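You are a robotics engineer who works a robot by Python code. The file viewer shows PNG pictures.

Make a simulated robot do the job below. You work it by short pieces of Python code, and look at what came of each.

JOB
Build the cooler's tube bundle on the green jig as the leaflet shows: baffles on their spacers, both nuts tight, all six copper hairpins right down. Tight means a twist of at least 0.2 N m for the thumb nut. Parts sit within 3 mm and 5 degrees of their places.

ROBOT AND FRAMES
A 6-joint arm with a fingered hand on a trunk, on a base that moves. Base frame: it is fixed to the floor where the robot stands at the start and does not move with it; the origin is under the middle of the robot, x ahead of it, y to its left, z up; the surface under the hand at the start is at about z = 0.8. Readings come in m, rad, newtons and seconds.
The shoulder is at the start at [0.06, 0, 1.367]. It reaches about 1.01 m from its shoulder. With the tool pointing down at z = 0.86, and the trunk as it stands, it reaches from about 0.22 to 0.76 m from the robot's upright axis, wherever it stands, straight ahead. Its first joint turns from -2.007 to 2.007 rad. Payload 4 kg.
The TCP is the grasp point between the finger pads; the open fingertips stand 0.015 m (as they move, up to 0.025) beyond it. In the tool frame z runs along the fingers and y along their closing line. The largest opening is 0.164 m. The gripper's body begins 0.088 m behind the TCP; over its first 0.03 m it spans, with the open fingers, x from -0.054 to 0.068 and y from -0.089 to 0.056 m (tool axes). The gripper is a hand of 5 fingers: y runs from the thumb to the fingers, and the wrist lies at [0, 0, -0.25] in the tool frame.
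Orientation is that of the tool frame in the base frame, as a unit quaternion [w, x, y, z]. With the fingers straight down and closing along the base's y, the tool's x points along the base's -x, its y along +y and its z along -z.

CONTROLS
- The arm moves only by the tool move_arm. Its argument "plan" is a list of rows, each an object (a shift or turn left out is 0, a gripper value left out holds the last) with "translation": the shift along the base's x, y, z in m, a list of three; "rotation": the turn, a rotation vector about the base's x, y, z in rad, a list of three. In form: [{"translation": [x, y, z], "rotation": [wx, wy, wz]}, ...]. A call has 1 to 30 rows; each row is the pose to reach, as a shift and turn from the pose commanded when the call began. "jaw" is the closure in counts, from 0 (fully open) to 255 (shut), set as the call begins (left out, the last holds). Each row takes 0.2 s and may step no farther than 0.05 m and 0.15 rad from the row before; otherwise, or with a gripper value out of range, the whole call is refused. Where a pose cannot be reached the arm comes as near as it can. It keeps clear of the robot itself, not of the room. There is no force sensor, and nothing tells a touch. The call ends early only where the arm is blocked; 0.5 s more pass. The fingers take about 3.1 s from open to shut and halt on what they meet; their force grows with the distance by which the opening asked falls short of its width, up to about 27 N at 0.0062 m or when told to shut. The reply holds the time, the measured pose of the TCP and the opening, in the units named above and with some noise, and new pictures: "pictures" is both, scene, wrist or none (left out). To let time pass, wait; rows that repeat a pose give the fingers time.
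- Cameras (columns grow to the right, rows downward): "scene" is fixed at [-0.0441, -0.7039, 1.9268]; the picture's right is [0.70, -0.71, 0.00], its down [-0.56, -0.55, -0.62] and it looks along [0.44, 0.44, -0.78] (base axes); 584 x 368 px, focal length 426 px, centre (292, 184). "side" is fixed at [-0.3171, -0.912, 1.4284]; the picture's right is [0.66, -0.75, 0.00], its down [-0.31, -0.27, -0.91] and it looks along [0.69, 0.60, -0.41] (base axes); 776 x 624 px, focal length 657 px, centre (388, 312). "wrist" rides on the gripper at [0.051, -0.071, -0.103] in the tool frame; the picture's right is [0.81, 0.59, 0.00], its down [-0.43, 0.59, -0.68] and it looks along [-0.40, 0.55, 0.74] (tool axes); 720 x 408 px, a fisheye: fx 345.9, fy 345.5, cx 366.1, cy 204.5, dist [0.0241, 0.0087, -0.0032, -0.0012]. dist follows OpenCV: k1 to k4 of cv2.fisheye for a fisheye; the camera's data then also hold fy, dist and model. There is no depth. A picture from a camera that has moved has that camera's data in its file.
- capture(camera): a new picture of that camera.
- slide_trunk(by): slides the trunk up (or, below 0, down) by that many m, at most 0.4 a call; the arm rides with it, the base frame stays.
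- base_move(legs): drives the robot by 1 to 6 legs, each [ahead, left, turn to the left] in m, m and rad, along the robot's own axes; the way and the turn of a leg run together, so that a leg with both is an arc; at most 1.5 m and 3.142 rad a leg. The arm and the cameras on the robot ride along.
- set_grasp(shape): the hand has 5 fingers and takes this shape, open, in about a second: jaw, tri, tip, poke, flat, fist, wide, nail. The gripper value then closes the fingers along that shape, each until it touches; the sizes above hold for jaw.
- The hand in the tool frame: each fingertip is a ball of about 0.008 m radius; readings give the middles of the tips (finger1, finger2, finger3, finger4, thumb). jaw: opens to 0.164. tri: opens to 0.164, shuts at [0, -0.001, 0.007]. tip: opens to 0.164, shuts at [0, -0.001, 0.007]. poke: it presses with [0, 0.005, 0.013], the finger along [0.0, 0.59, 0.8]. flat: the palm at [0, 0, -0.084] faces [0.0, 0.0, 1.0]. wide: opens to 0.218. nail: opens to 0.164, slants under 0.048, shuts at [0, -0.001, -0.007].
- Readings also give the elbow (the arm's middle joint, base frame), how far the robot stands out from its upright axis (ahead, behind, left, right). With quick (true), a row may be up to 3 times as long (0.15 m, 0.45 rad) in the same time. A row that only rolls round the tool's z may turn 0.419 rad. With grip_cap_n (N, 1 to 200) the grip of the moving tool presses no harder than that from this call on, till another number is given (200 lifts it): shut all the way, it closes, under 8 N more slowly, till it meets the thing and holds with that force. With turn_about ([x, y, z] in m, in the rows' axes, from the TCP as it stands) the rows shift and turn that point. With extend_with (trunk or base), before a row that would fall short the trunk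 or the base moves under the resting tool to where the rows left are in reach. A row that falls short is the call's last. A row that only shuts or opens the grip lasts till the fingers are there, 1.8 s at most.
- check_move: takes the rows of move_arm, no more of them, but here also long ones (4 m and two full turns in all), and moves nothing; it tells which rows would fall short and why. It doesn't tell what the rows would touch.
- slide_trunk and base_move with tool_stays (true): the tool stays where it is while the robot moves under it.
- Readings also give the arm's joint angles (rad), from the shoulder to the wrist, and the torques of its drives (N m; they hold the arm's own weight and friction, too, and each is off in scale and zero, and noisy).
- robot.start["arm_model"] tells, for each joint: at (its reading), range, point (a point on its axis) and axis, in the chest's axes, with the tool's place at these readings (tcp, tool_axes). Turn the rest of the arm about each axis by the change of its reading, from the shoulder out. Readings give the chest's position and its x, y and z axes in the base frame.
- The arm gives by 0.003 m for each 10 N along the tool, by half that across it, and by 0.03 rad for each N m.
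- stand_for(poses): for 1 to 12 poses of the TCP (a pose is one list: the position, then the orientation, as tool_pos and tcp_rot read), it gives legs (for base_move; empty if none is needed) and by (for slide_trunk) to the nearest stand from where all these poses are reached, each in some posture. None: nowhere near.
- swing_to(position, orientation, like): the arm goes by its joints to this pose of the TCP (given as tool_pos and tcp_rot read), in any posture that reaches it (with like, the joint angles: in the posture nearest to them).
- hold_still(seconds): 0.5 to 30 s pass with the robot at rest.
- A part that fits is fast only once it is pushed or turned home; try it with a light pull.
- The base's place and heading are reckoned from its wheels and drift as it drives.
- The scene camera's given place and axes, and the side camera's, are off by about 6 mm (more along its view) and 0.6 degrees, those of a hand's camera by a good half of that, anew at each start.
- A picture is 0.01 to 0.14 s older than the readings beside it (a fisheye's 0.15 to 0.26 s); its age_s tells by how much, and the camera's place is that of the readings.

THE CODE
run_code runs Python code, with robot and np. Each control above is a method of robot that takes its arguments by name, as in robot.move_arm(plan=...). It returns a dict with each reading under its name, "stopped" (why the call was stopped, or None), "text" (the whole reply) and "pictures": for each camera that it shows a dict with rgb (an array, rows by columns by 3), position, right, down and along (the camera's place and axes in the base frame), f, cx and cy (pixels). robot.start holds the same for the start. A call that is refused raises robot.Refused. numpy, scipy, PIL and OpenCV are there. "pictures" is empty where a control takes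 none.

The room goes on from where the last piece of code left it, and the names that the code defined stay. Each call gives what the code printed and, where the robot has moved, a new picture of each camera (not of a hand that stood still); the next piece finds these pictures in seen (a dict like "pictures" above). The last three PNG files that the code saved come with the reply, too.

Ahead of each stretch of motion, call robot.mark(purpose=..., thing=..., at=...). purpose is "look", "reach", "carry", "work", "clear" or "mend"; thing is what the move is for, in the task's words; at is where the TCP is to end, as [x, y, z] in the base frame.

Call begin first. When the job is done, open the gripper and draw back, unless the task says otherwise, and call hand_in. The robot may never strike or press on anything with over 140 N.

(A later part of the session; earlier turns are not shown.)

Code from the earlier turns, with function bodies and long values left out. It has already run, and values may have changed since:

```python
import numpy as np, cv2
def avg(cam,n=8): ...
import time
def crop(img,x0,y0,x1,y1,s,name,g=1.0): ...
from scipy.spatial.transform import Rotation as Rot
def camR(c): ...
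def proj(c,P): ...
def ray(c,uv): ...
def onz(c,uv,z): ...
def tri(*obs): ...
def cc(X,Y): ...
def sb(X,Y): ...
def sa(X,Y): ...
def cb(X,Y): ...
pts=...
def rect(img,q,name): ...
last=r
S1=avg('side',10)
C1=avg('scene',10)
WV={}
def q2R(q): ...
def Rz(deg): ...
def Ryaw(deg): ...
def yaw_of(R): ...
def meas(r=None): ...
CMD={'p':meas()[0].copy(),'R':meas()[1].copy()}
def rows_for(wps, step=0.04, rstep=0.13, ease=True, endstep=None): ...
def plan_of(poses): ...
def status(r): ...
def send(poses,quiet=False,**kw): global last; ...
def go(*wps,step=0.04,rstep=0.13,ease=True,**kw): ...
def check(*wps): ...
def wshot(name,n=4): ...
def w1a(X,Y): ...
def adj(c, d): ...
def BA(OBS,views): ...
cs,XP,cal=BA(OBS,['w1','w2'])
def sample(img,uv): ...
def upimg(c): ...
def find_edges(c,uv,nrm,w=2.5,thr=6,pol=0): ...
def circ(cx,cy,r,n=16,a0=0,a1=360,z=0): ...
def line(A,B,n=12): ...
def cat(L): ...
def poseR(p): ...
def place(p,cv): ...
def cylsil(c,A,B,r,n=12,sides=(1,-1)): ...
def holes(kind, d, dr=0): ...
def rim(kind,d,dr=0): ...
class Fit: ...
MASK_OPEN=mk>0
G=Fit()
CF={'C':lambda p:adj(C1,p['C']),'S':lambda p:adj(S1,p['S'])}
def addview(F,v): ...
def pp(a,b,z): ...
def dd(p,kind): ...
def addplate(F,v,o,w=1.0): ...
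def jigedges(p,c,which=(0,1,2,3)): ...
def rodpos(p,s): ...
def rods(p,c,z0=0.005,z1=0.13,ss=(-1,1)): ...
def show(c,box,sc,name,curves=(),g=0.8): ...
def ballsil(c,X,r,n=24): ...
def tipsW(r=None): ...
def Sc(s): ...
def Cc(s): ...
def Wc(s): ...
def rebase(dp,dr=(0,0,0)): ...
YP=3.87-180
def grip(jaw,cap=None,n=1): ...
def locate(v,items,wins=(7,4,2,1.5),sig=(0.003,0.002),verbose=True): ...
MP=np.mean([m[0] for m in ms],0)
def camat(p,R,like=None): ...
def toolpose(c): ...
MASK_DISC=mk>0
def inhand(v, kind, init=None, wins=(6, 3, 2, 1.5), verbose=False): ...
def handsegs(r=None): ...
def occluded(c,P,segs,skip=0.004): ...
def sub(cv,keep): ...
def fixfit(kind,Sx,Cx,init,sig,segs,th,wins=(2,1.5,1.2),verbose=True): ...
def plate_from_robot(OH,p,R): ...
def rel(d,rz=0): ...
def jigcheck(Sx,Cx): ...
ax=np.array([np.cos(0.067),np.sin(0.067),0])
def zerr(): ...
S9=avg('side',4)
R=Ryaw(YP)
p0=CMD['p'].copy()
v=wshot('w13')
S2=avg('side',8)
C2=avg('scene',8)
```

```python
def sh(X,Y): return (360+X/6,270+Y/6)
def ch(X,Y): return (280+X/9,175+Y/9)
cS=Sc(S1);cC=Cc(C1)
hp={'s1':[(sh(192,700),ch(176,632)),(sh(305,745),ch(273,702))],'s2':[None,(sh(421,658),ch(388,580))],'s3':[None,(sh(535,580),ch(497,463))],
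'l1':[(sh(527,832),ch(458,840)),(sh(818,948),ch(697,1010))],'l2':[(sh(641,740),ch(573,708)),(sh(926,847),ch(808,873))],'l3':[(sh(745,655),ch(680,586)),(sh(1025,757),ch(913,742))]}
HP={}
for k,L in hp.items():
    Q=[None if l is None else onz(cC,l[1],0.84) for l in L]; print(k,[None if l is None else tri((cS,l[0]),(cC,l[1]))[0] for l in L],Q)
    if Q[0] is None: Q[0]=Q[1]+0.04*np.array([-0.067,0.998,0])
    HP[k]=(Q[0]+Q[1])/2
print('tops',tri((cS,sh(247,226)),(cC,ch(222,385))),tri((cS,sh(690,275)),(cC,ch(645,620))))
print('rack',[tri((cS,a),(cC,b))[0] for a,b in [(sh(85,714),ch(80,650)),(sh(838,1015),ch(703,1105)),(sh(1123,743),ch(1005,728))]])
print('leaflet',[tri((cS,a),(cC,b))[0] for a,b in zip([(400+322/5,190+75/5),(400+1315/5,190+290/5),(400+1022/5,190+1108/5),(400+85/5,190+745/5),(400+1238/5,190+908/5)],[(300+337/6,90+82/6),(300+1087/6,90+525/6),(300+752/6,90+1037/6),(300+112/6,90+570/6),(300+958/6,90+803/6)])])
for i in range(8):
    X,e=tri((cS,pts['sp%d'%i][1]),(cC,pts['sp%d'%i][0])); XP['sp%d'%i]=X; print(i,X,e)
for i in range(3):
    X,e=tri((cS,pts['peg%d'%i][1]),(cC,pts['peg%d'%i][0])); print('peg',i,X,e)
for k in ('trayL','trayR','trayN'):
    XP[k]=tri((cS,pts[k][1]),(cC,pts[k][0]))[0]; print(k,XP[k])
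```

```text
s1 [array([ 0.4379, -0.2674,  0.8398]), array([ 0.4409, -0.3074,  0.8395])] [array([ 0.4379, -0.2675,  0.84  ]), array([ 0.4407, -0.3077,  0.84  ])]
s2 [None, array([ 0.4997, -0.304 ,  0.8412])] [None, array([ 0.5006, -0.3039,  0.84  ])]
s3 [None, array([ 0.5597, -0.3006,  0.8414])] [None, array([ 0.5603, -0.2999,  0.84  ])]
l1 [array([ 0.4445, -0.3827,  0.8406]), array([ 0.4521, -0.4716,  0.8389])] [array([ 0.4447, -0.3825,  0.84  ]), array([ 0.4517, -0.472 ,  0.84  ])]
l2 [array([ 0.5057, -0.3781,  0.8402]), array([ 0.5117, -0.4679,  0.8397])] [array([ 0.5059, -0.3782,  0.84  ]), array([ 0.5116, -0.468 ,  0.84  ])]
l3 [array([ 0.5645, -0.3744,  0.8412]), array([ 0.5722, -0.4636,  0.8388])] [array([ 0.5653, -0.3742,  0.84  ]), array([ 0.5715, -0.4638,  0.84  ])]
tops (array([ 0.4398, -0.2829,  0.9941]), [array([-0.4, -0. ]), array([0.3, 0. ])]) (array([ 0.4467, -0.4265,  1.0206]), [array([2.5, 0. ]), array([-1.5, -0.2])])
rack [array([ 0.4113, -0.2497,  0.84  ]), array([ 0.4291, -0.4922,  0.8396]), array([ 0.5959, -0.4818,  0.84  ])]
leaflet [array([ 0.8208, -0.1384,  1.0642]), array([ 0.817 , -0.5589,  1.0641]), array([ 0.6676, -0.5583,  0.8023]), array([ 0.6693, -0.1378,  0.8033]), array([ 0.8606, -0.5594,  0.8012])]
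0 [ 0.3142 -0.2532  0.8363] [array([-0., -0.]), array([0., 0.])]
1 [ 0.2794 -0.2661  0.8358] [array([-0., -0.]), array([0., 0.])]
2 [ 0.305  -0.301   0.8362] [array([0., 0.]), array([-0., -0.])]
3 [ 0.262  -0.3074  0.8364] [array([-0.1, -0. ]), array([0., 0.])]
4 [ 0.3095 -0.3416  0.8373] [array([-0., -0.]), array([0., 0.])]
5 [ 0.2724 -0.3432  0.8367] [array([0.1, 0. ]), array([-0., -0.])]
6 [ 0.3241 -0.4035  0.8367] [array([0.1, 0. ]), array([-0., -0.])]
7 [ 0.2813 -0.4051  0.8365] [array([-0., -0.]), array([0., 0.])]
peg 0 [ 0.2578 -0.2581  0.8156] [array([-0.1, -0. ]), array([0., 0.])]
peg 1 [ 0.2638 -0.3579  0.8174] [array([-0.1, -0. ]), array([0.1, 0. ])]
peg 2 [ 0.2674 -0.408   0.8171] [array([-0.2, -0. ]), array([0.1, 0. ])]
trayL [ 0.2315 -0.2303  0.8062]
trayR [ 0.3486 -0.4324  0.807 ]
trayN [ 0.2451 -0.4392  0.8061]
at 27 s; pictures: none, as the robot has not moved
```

```python
upimg(S2);upimg(C2);upimg(WV['w13'])
for k in ('w13',): addview(G,k); G.sig['n'+k][:]=[.002]*3+[.001]*3
CF['S2']=lambda p:adj(S2,p['S']); CF['C2']=lambda p:adj(C2,p['C'])
G.add('sheetj',G.par['jig']+[0,0,0.01,0],0.002)
G.add('spd',[0.008,0.030,0.8362,0.004],0.002)
for i in range(8): G.add('sp%d'%i,XP['sp%d'%i][:2],0.003)
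def spsegs(p,skip=None,have=range(8)): return [(np.r_[p['sp%d'%j],p['spd'][2]-0.026],np.r_[p['sp%d'%j],p['spd'][2]-0.003],0.0105) for j in have if j!=skip]
def spacer_cv(c,X,r,h,n=6):
    X=np.asarray(X); az=np.degrees(np.arctan2(*(X[:2]-c['position'][:2])[::-1]))
    return cat([cylsil(c,X-[0,0,h-0.002],X-[0,0,0.002],r,n),circ(X[0],X[1],r,n,az-70,az+70,X[2]),circ(X[0],X[1],r,n,az+110,az+250,X[2]-h)])
def addspacers(F,v,have=range(8),w=1.0,which=None):
    c0=CF[v](F.par)
    for i in (which or have):
        fn=lambda p,c,i=i:spacer_cv(c,np.r_[p['sp%d'%i],p['spd'][2]],p['spd'][0],p['spd'][1])
        keep=~occluded(c0,fn(F.par,c0)[0],spsegs(F.par,i,have),skip=-0.1)
        F.item(v+'sp%d'%i,CF[v],lambda p,c,fn=fn,keep=keep:sub(fn(p,c),keep),w)
def hairline(o,a,L,n=14,m=10,z0=None):
    # o: x,y,z of the bend's centre,yaw ; legs at +-a along local y
    t=np.linspace(0.1,np.pi-0.1,n); P=[np.stack([0*t,a*np.cos(t),a*np.sin(t)],1)]; T=[np.stack([0*t,-np.sin(t),np.cos(t)],1)]
    z=-np.linspace(0.004,L,m)
    for s in (1,-1): P.append(np.stack([0*z,s*a+0*z,z],1)); T.append(np.tile([0,0,s*1.],(m,1)))
    R=poseR(o); return np.concatenate(P)@R.T+o[:3],np.concatenate(T)@R.T
def hair_cv(c,o,a,r,L,n=14,m=10):
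    P,T=hairline(o,a,L,n,m); s=np.cross(T,P-c['position']); s/=np.linalg.norm(s,axis=1)[:,None]
    return cat([(P+k*r*s,P+k*r*s+T*0.001) for k in (1,-1)])
def hsegs(o,a,L,r=0.007):
    R=poseR(o); Q=[np.array([0,a,-L])]+[np.array([0,a*np.cos(t),a*np.sin(t)]) for t in np.linspace(0,np.pi,7)]+[np.array([0,-a,-L])]
    Q=[R@q+o[:3] for q in Q]; return [(Q[i],Q[i+1],r) for i in range(len(Q)-1)]
HA={k:(0.02 if k[0]=='s' else 0.045) for k in HP}
for k in HP: G.add(k,[HP[k][0],HP[k][1],0.974,0.067,0,0],[.003,.003,.005,.02,.01,.01])
G.add('hr',[0.005],0.002)
def addhair(F,v,ks,have=None,w=1.0,extra=[]):
    c0=CF[v](F.par)
    for k in ks:
        fn=lambda p,c,k=k:hair_cv(c,p[k],HA[k],p['hr'][0],0.128)
        keep=~occluded(c0,fn(F.par,c0)[0],sum([hsegs(F.par[j],HA[j],0.134,0.008) for j in (have or HP) if j!=k],[])+extra,skip=-0.3)
        F.item(v+k,CF[v],lambda p,c,fn=fn,keep=keep:sub(fn(p,c),keep),w)
for v,dk in (('w13','drw13'),('S2','drS'),('C2','drC')):
    G.item(v+'sheeth',CF[v],lambda p,c,dk=dk:place(p['sheetj'],sub(holes('sheet',dd(p,'sheet'),p[dk][0]),np.arange(216)>=24)),1 if v[0]=='w' else .5)
G.item('w13r',CF['w13'],lambda p,c:place(p['sheetj'],rim('sheet',p['d'],p['drw13'][0])))
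G.item('w13jig',CF['w13'],jigedges); G.item('w13rods',CF['w13'],lambda p,c:rods(p,c,0.02,0.135))
G.add('rt',[0.003,0.16],0.002)
def rodtop(p,c,ss=(-1,1)): return cat([cat([circ(*rodpos(p,s)[:2],p['rt'][0],12,z=p['jig'][2]+p['rt'][1]),cylsil(c,rodpos(p,s)+[0,0,0.145],rodpos(p,s)+[0,0,0.157],p['rt'][0],4)]) for s in ss])
G.item('w13rt',CF['w13'],rodtop)
L=Fit()
for k in G.par: L.add(k,G.par[k],G.sig[k],G.mu[k])
L.items=[it for it in G.items if it[0].startswith('w13')]; L.solve((7,4,2),free=['nw13'],verbose=False); G.par['nw13']=L.par['nw13']
for v in ('S','C','w13','w2'): addspacers(G,v,w=1 if v[0]=='w' else 0.7)
for v in ('S','C'): addhair(G,v,list(HP),w=0.7)
addhair(G,'w13',['l1','l2','l3'],w=0.7)
t=time.time(); G.solve((3,2,1.5,1.2),verbose=False); print(time.time()-t)
def pr(*ks):
    for k in ks: print(k,np.round(G.par[k]*1e3,2),'+-',np.round(G.sd[k]*1e3,2))
pr('W','nw13','jig','jd','rt','sheetj','d','ds','spd','hr',*['sp%d'%i for i in range(8)],*HP)
G.draw(CF['w13'],(240,0,720,408),3,'a.png'); G.draw(CF['S'],(280,270,560,500),5,'b.png')
```

```text
14.770398616790771
W [ 0.57  1.54 -4.05  4.41 -0.07  6.81] +- [0.88 1.22 1.28 0.65 0.48 0.46]
nw13 [ 1.19  2.33  1.15 -0.91  0.36  0.2 ] +- [1.02 0.93 0.95 0.5  0.49 0.44]
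jig [376.95 -79.45 809.84  67.04] +- [0.51 0.53 0.5  1.43]
jd [94.95  3.89 60.15] +- [0.08 0.03 0.06]
rt [  3.01 160.52] +- [0.06 0.31]
sheetj [377.09 -79.09 820.5   66.48] +- [0.51 0.53 0.5  1.4 ]
d [60.   30.02 19.96 44.95  3.92  6.44 75.07 32.59] +- [0.04 0.02 0.02 0.03 0.12 0.12 0.12 0.14]
ds [3.87 6.21] +- [0.12 0.11]
spd [  8.62  28.79 835.83   4.  ] +- [0.04 0.18 0.52 2.  ]
hr [5.49] +- [0.05]
sp0 [ 313.33 -254.33] +- [0.58 0.56]
sp1 [ 278.79 -267.14] +- [0.59 0.57]
sp2 [ 304.13 -302.03] +- [0.61 0.58]
sp3 [ 261.59 -308.01] +- [0.62 0.59]
sp4 [ 309.53 -341.83] +- [0.64 0.59]
sp5 [ 271.99 -343.5 ] +- [0.65 0.6 ]
sp6 [ 323.05 -404.46] +- [0.69 0.61]
sp7 [ 280.75 -405.76] +- [0.69 0.61]
s1 [ 440.34 -286.46  973.04   64.52   -0.87   -1.42] +- [ 0.99  0.91  0.87 11.74  7.01  7.61]
s2 [ 500.05 -282.73  973.23   65.75   -0.02   -0.13] +- [ 1.12  0.96  0.95 15.69  7.14  8.18]
s3 [ 560.17 -278.66  973.22   65.07    0.73    1.15] +- [ 1.07  0.93  0.88 14.33  7.32  8.55]
l1 [ 449.7  -426.25  973.14   66.96   -0.26    0.  ] +- [1.03 0.8  0.88 7.14 5.64 7.89]
l2 [ 510.22 -421.96  972.82   67.88   -0.98    1.83] +- [0.87 0.75 0.77 7.16 5.36 7.91]
l3 [ 570.19 -418.07  973.1    64.61    0.72    0.78] +- [0.73 0.73 0.6  3.43 3.43 3.46]
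at 27 s; pictures: a.png, b.png
```

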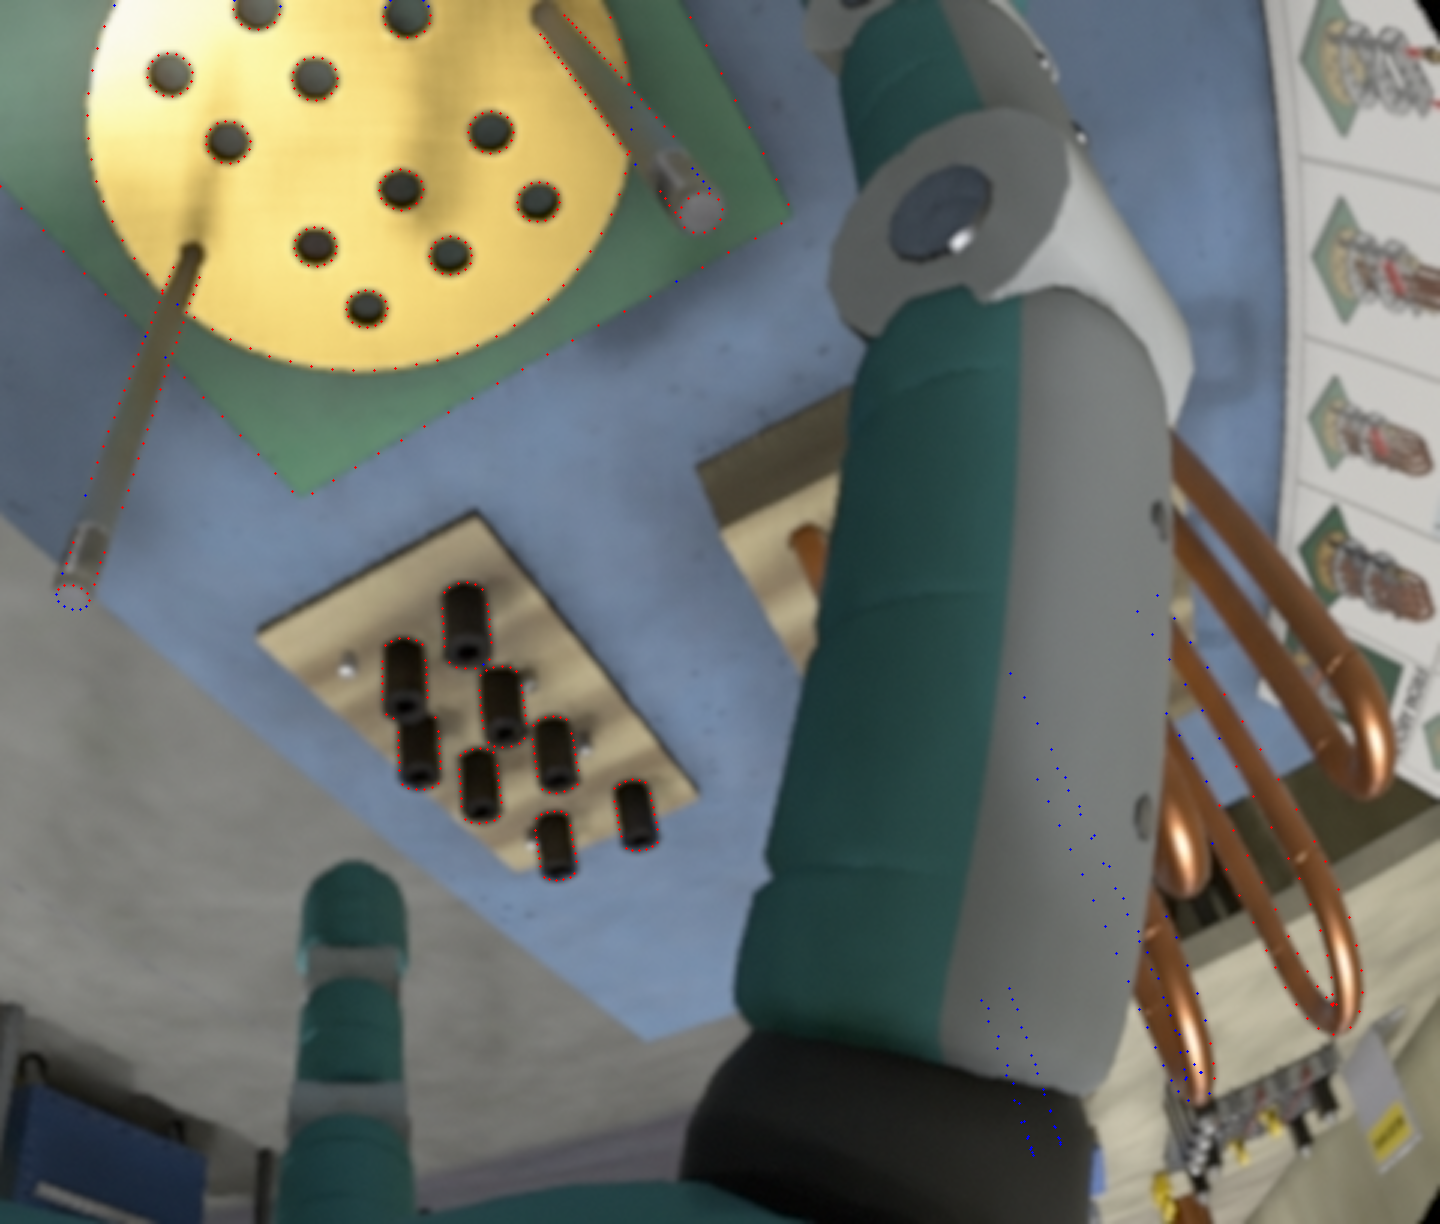

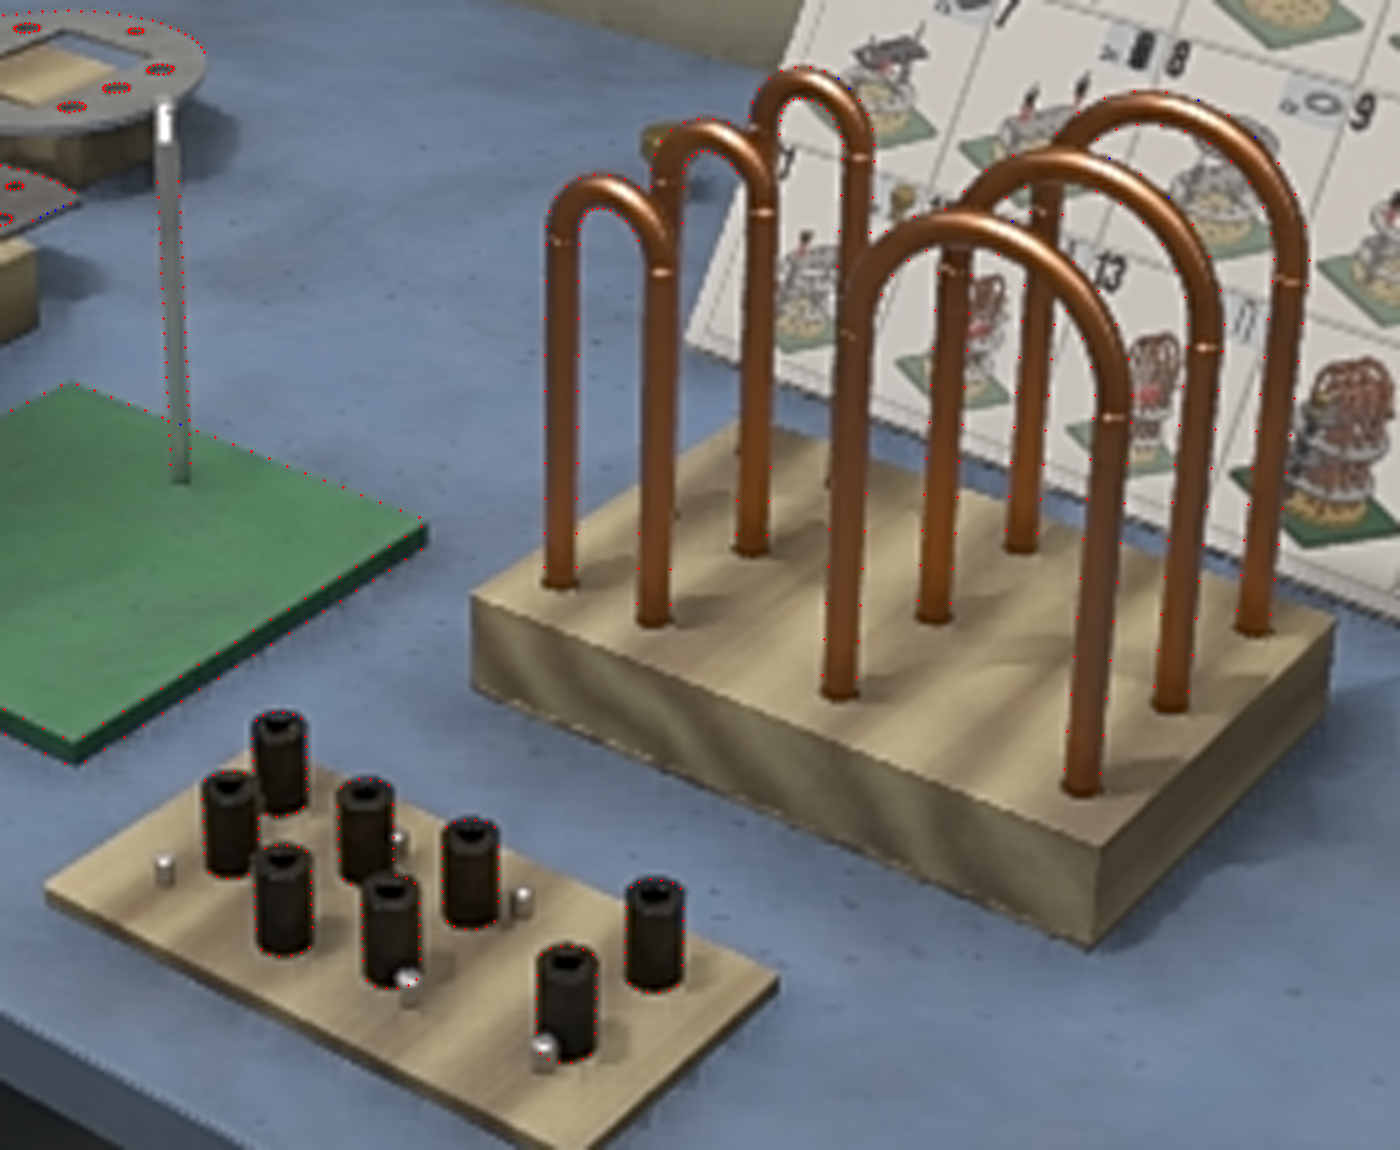

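```python
robot.mark(purpose='reach',thing='spacer',at=[0.3133,-0.2543,0.835])
r=robot.set_grasp(shape='tri'); last=r; print(r['text'])
```

```text
time_s: 27.4
tool_pos: [0.3783, -0.0799, 1.0053]
tcp_rot: [0.0, 0.999, 0.034, 0.001]
gripper_width: 0.1641
shape: tri
fingertips: [[0.1096, -0.036, -0.0084], [0.053, 0.0718, 0.0074], [-0.0534, 0.0729, 0.0067], [-0.1106, -0.0364, -0.0085], [-0.0007, -0.0898, 0.0071]]
joint angles: [0.195, 0.648, 0.0, 2.161, 0.0, 0.332, 1.306]
joint torques: [-0.05, -12.98, -0.15, -5.86, -0.05, 0.1, 0.01]
elbow: [0.2119, -0.0488, 1.625]
trunk travel left (down, up): [-0.895, 0.095]
robot x, y, heading: [-0.0879, -0.0007, 0.002]
stands out: [0.588, 0.317, 0.308, 0.308]
chest position: [-0.0877, 0.0004, 1.3674]
chest axes: [[1.0, 0.0001, -0.0014], [-0.0001, 1.0, -0.0005], [0.0014, 0.0005, 1.0]]
at 27 s; pictures: scene, wrist, side
```

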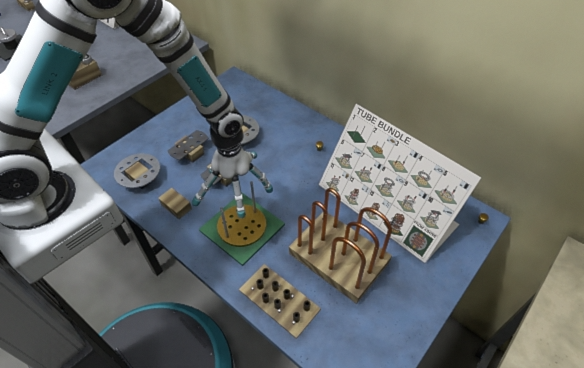

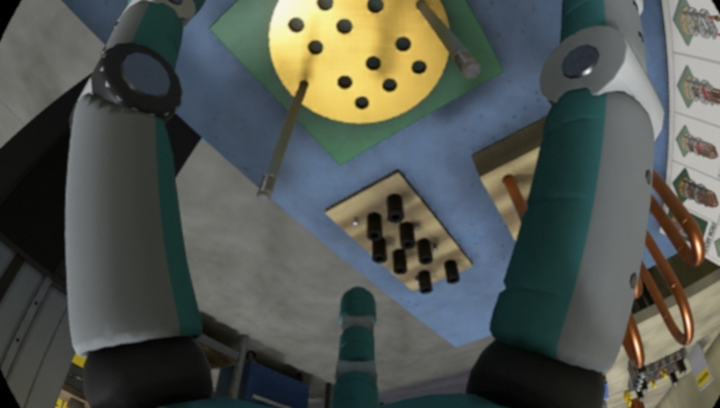

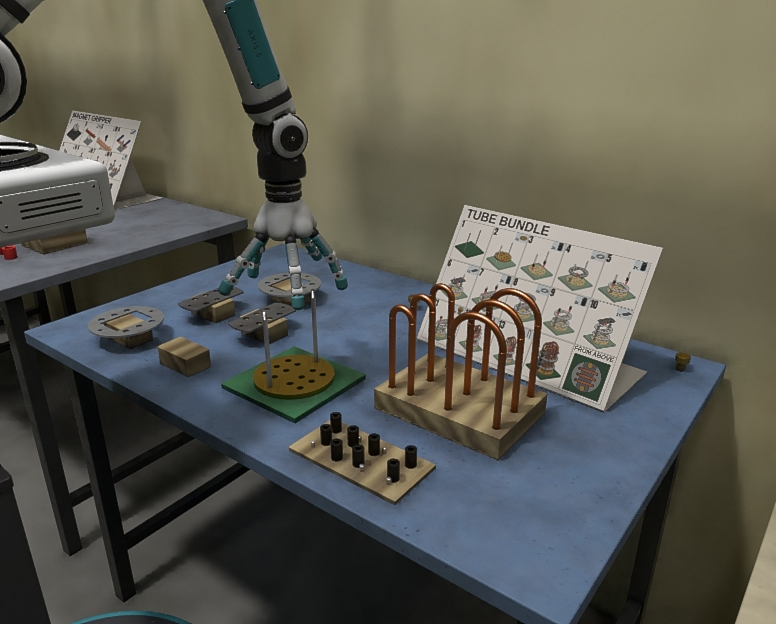

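```python
v=wshot('w14')
def tri_pts(w):
    # sample points (tool frame) with radii for the three-finger shape
    out=[]
    for ang in (270,54,126):
        d=np.array([np.cos(np.radians(ang)),np.sin(np.radians(ang)),0]); rt=w/2+0.008
        t=d*rt+[0,0,0.006]; k=d*(0.04+0.45*rt)+[0,0,-0.043]; b=d*0.042+[0,0,-0.092]; m=d*(rt+0.003)+[0,0,-0.015]
        for a,c,r in ((t,m,0.010),(m,k,0.011),(k,b,0.012)): out+=[np.r_[a+(c-a)*s,r] for s in np.linspace(0,1,5)]
    for s in (1,-1):
        t=np.array([s*0.110,-0.036,-0.0085]); b=np.array([s*0.04,-0.013,-0.092]); out+=[np.r_[t+(b-t)*u,0.010+0.002*u] for u in np.linspace(0,1,14)]
    out+=[np.r_[MP,0.022],np.r_[MP*[.75,.75,1]+[0,0,-0.02],0.015]]
    return np.array(out)
def dcyl(P,xy,r,ztop): return np.hypot(np.maximum(np.hypot(P[:,0]-xy[0],P[:,1]-xy[1])-r,0),np.maximum(P[:,2]-ztop,0))
def dseg(P,a,b):
    t=np.clip((P-a)@(b-a)/((b-a)@(b-a)),0,1); return np.linalg.norm(P-a-t[:,None]*(b-a),axis=1)
RACKC=np.array([0.5036,-0.3657,0.82]); RACKH=np.array([0.084,0.122,0.02])
def dbox(P,c,h,yaw=0.067): q=np.abs((P-c)@Rot.from_euler('z',yaw).as_matrix())-h; return np.linalg.norm(np.maximum(q,0),axis=1)
def clear_tray(p,R,w,have,hairs=tuple(HP)):
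    Q=tri_pts(w); P=Q[:,:3]@R.T+p; r=Q[:,3]; ds={'rack':(dbox(P,RACKC,RACKH)-r).min()}
    for j in have: ds['sp%d'%j]=(dcyl(P,G.par['sp%d'%j],0.0085,0.836)-r).min()
    for k in hairs: ds[k]=min((dseg(P,a,b)-r-0.0055).min() for a,b,_ in hsegs(G.par[k],HA[k],0.134))
    for s in (-1,1): ds['rod']=min(ds.get('rod',1),(dcyl(P,rodpos(G.par,s),0.004,0.97)-r).min())
    k=min(ds,key=ds.get); return ds[k],k
have=list(range(8)); ORDER=[]
while have:
    best=[]
    for i in have:
        L=[(min(clear_tray(np.r_[G.par['sp%d'%i],0.835],Ryaw(y),0.026,[j for j in have if j!=i])[0],0.007)-abs(y+86)*0.00005,y) for y in range(-146,-25,10)]
        best.append((max(L),i))
    (sc,y),i=max(best,key=lambda b:b[0][0]-0.0001*b[1]); have.remove(i); ORDER.append((i,y)); print(i,y,clear_tray(np.r_[G.par['sp%d'%i],0.835],Ryaw(y),0.026,have))
```

```text
3 -86 (np.float64(0.006782742022656845), 'sp5')
2 -96 (np.float64(0.007214072326322046), 'sp7')
7 -86 (np.float64(0.008558336091529112), 'sp6')
6 -86 (np.float64(0.012871641732718863), 'sp1')
0 -116 (np.float64(0.008403853753886673), 'sp1')
1 -86 (np.float64(0.020106154004641483), 'sp5')
4 -46 (np.float64(0.007192325364853655), 'sp5')
5 -86 (np.float64(0.1001548170228179), 'rack')
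at 27 s; pictures: none, as the robot has not moved
```

```python
def J(w): return int(round(255*(1-w/0.164)))
HAVE=list(range(8))
def pathclear(rows,w,have=None,hairs=tuple(HP)):
    L=[clear_tray(p,R,w if np.isscalar(w) else w[min(i,len(w)-1)],HAVE if have is None else have,hairs) for i,(p,R) in enumerate(rows)]
    i=int(np.argmin([l[0] for l in L])); print('least clearance %.1f mm'%(L[i][0]*1e3),L[i][1],'row',i,'of',len(rows)); return L[i][0]
i,y=ORDER[0]; X=G.par['sp%d'%i]
rows=rows_for([((0.315,-0.20,1.0),Ryaw(-130)),((X[0]+0.005,X[1]+0.012,0.91),Ryaw(y-6)),((X[0],X[1],0.868),Ryaw(y))],step=0.03,rstep=0.12)
if pathclear(rows,[max(0.026,0.164-0.0106*k) for k in range(30)])>0.004:
    robot.mark(purpose='reach',thing='spacer',at=[X[0],X[1],0.835])
    send(rows,jaw=J(0.026)); print(last['fingertips'])
    v=wshot('w15'); c=Wc(v)
    show(c,(180,0,560,408),3,'a.png',[spacer_cv(c,np.r_[G.par['sp%d'%j],0.8358],0.0085,0.029,10)[0] for j in range(8)])
```

```text
least clearance 17.2 mm rod row 3 of 15
t 31.7 pos [ 0.2636 -0.3077  0.8677] yaw -85.87 err mm [ 2.   0.3 -0.3] rot mrad [ 4.4 -4.1  2.3] w 0.0258 tq [-0.75, -15.55, -0.52, -3.31, -0.04, 0.15, -0.02] 
[[0.113, -0.0374, -0.0108], [0.0117, 0.0174, 0.006], [-0.0113, 0.0177, 0.0066], [-0.1106, -0.0364, -0.0085], [-0.0003, -0.0215, 0.0057]]
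at 32 s; pictures: scene, wrist, side, a.png
```

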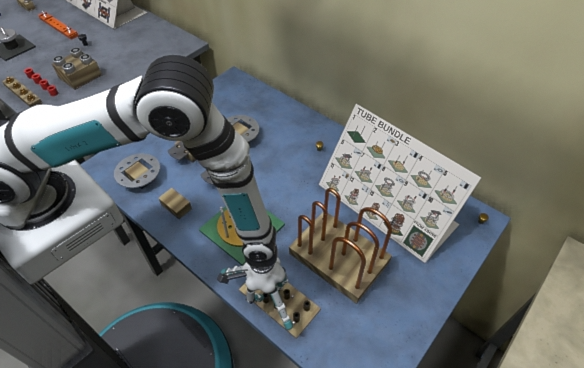

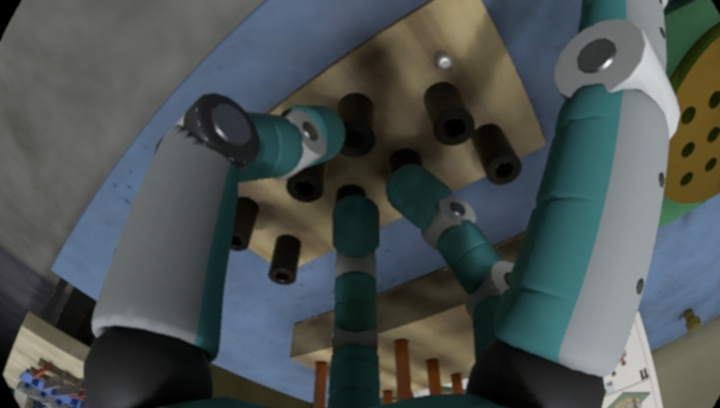

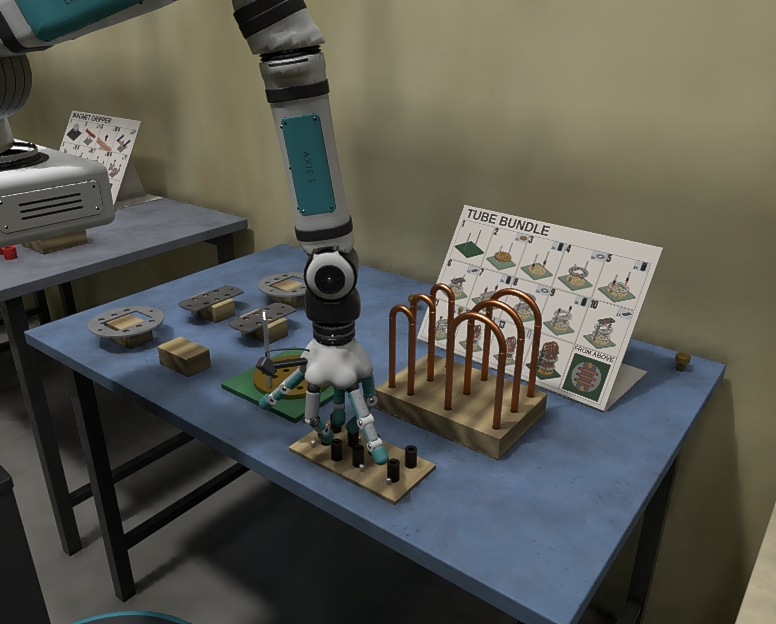

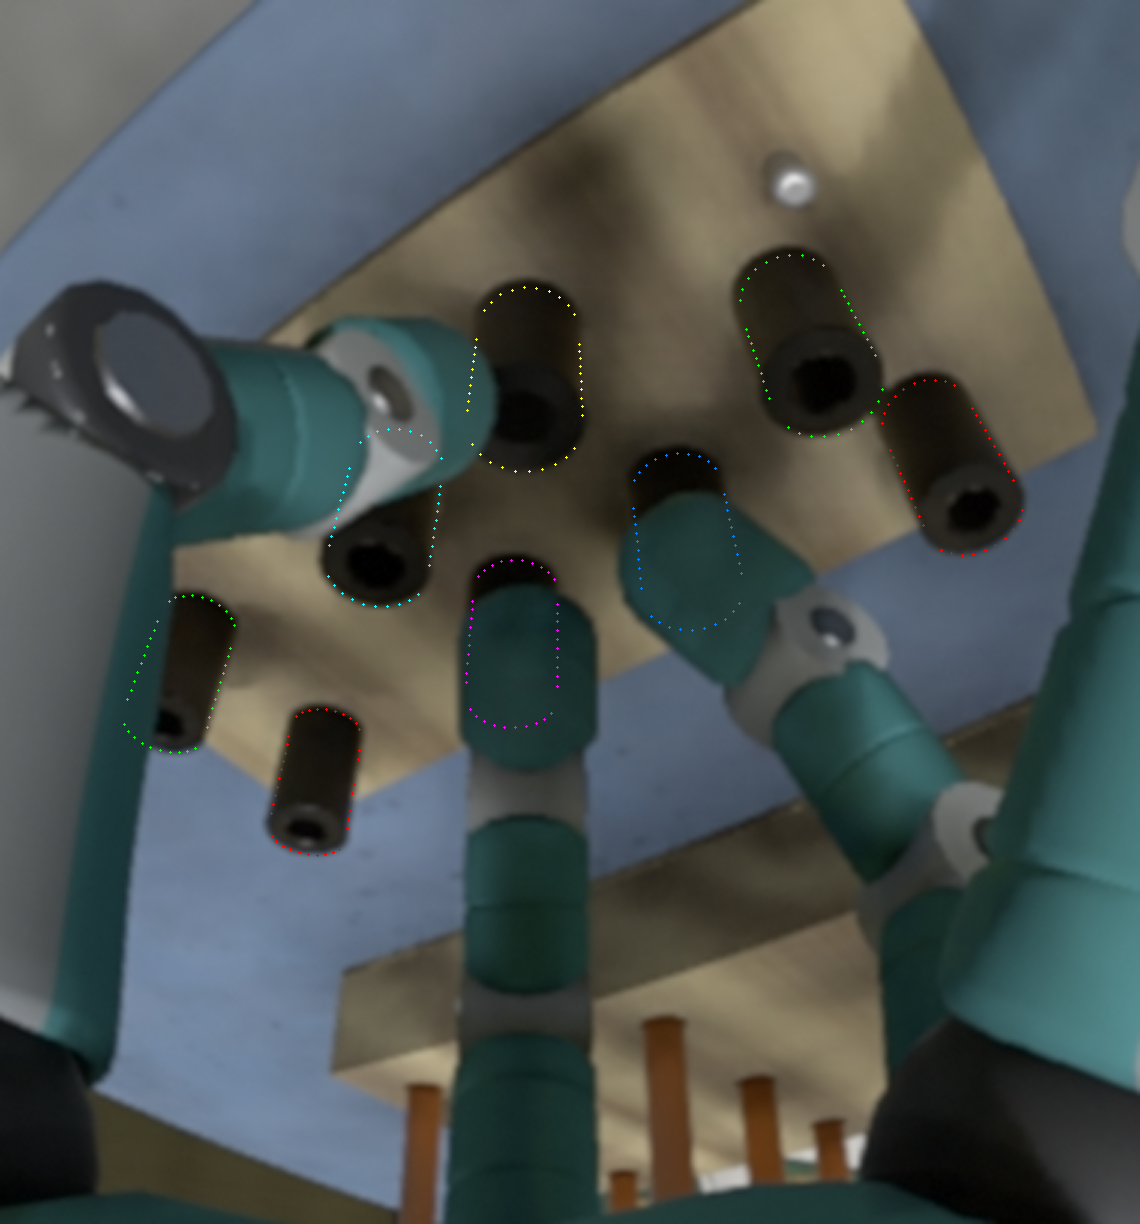

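```python
print(toolpose(WV['w15'])[0])
go(((X[0]-0.0012,X[1],0.835),Ryaw(y)),step=0.018)
wshot('w16')
grip(255,cap=8)
v=wshot('w17'); c=Wc(v)
show(c,(260,80,460,280),6,'a.png',[spacer_cv(c,np.r_[G.par['sp%d'%j],0.8358],0.0085,0.030,10)[0] for j in range(8)],0.6)
```

```text
[ 0.2629 -0.3088  0.8661]
t 32.5 pos [ 0.2618 -0.3072  0.8333] yaw -86.03 err mm [ 1.4  0.8 -1.7] rot mrad [ 2.9 -2.7 -0.5] w 0.0258 tq [-0.16, -16.3, -0.32, -3.2, -0.17, -0.09, -0.04] 
t 34.0 pos [ 0.2613 -0.3071  0.835 ] yaw -85.87 err mm [0.9 0.9 0. ] rot mrad [ 4.4 -4.1  2.3] w 0.0148 tq [0.61, -15.15, -0.25, -3.25, -0.05, 0.08, 0.04] 
tips [[0.1028, -0.0343, -0.0023], [0.0086, 0.0118, 0.0058], [-0.0088, 0.0123, 0.0074], [-0.0981, -0.0317, 0.0003], [0.0002, -0.0152, 0.0055]] radii [0.1084 0.0146 0.0151 0.1031 0.0152]
at 34 s; pictures: scene, wrist, side, a.png
```

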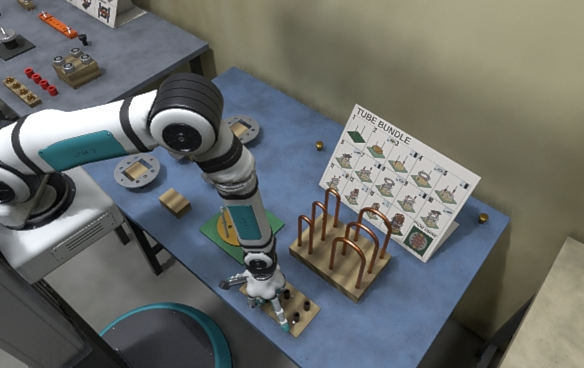

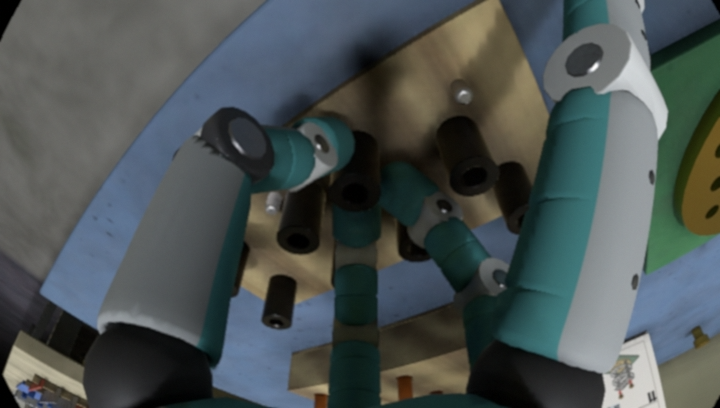

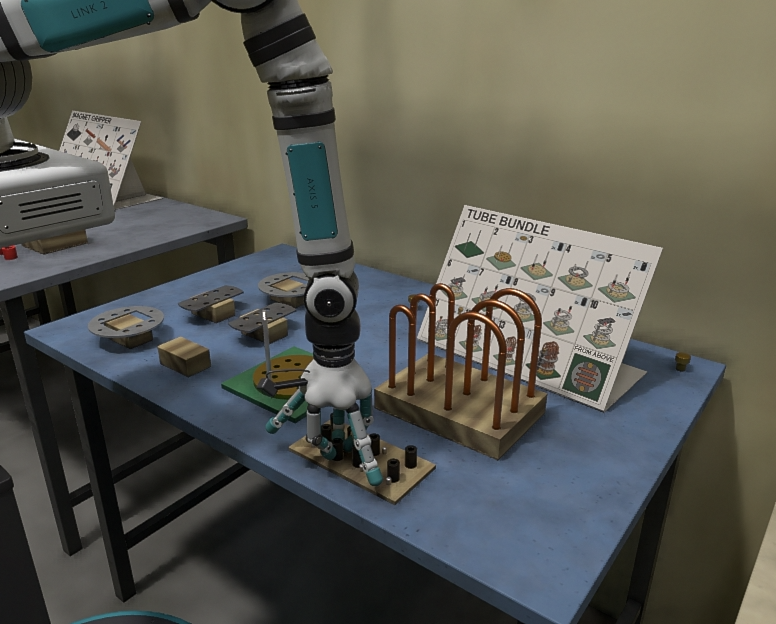

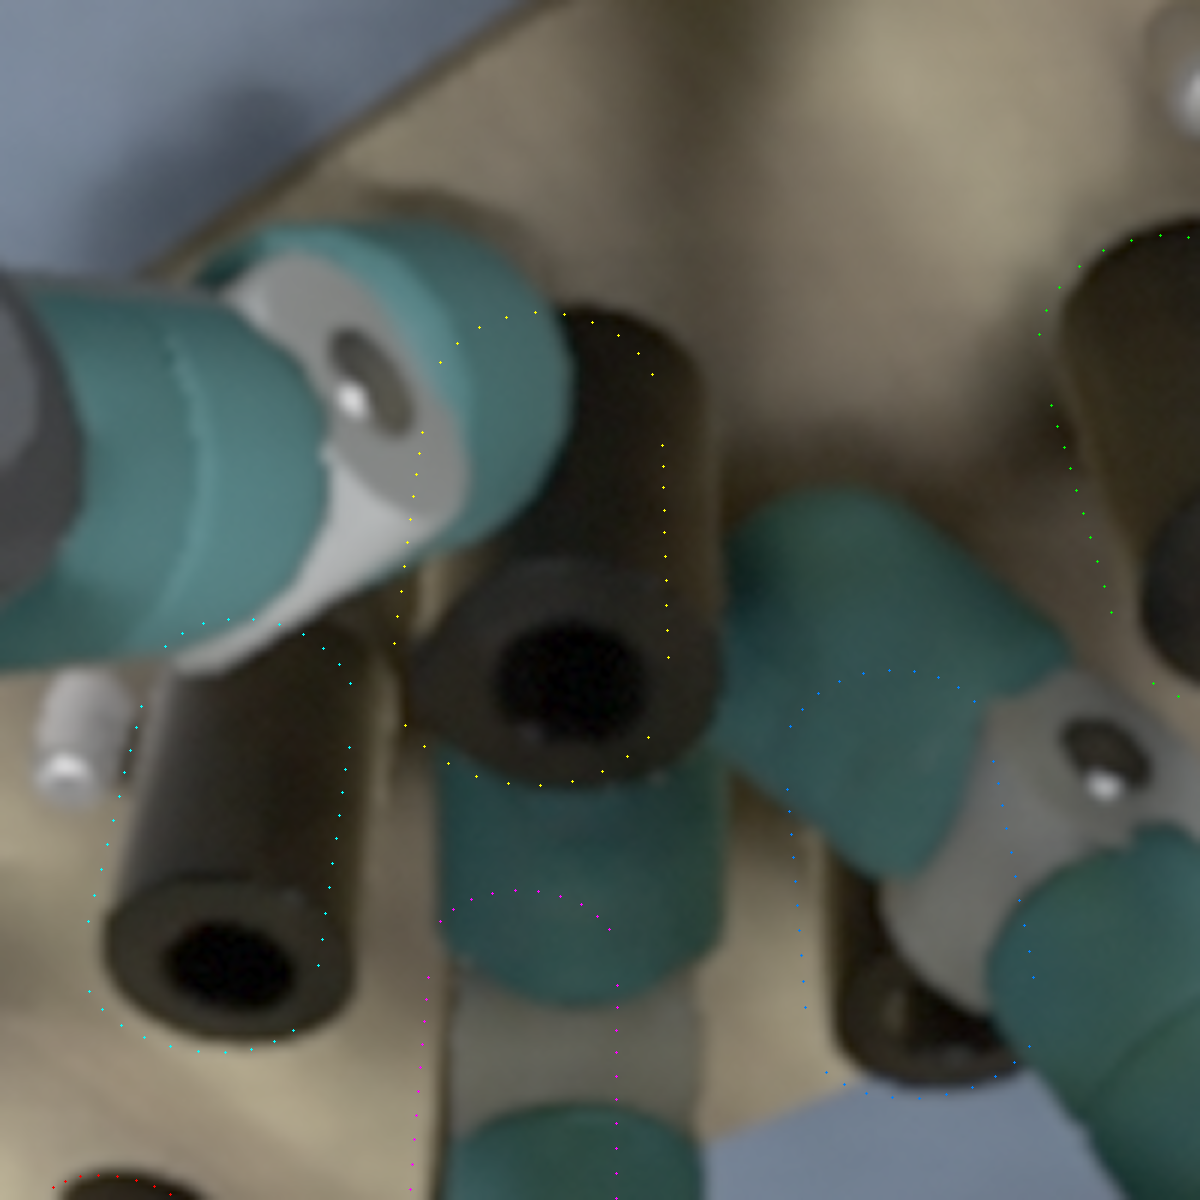

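```python
mk=np.zeros((408,720),np.uint8)
for poly in ([(80,408),(95,310),(166,148),(203,110),(237,102),(272,119),(300,114),(337,110),(360,138),(353,168),(302,194),(258,198),(228,365),(218,408)],[(328,200),(386,200),(386,408),(324,408)],[(381,160),(412,155),(463,198),(474,228),(516,263),(500,345),(466,345),(452,292),(418,248),(381,208)],[(556,0),(668,0),(684,125),(668,200),(650,345),(608,408),(462,408),(494,330),(517,220),(546,110),(538,68)]):
    cv2.fillPoly(mk,[np.int32(poly)],1)
mk[398:,190:480]=1
MASK_TRI=mk>0
RA=rodpos(G.par,-1); RB=rodpos(G.par,1); ZJ=G.par['jig'][2]; ZROD=ZJ+0.1603
HAVE.remove(3)
robot.mark(purpose='carry',thing='spacer',at=[RB[0],RB[1],0.892])
R=Ryaw(-86); p0=CMD['p'].copy()
rows=rows_for([(p0+[0,0,0.016],R,0.01),(p0+[0.003,0.005,0.05],R,0.025),((0.33,-0.21,0.99),R),((0.385,-0.14,1.018),R),((RB[0]-0.001,RB[1],1.015),R),((RB[0]-0.001,RB[1],1.007),R,0.009)],step=0.035)
if pathclear(rows,0.016)>0.004:
    send(rows)
    v=wshot('w18',6); v['mask']=MASK_TRI; Sx=avg('side',8)
    c=Wc(v); show(c,(200,0,560,408),3,'a.png',[place(G.par['sheetj'],holes('sheet',dd(G.par,'sheet')))[0],rodtop(G.par,c)[0],jigedges(G.par,c)[0]],0.6)
    crop(Sx['rgbf'],270,230,360,320,10,'b.png',0.6)
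```

```text
least clearance 8.5 mm sp5 row 0 of 15
t 38.0 pos [ 0.4381 -0.0734  1.0075] yaw -85.95 err mm [2.1 2.  0.5] rot mrad [5.6 3.  0.9] w 0.0148 tq [0.35, -15.16, -0.52, -7.01, 0.02, 0.01, -0.09]
at 38 s; pictures: scene, wrist, side, a.png, b.png
```

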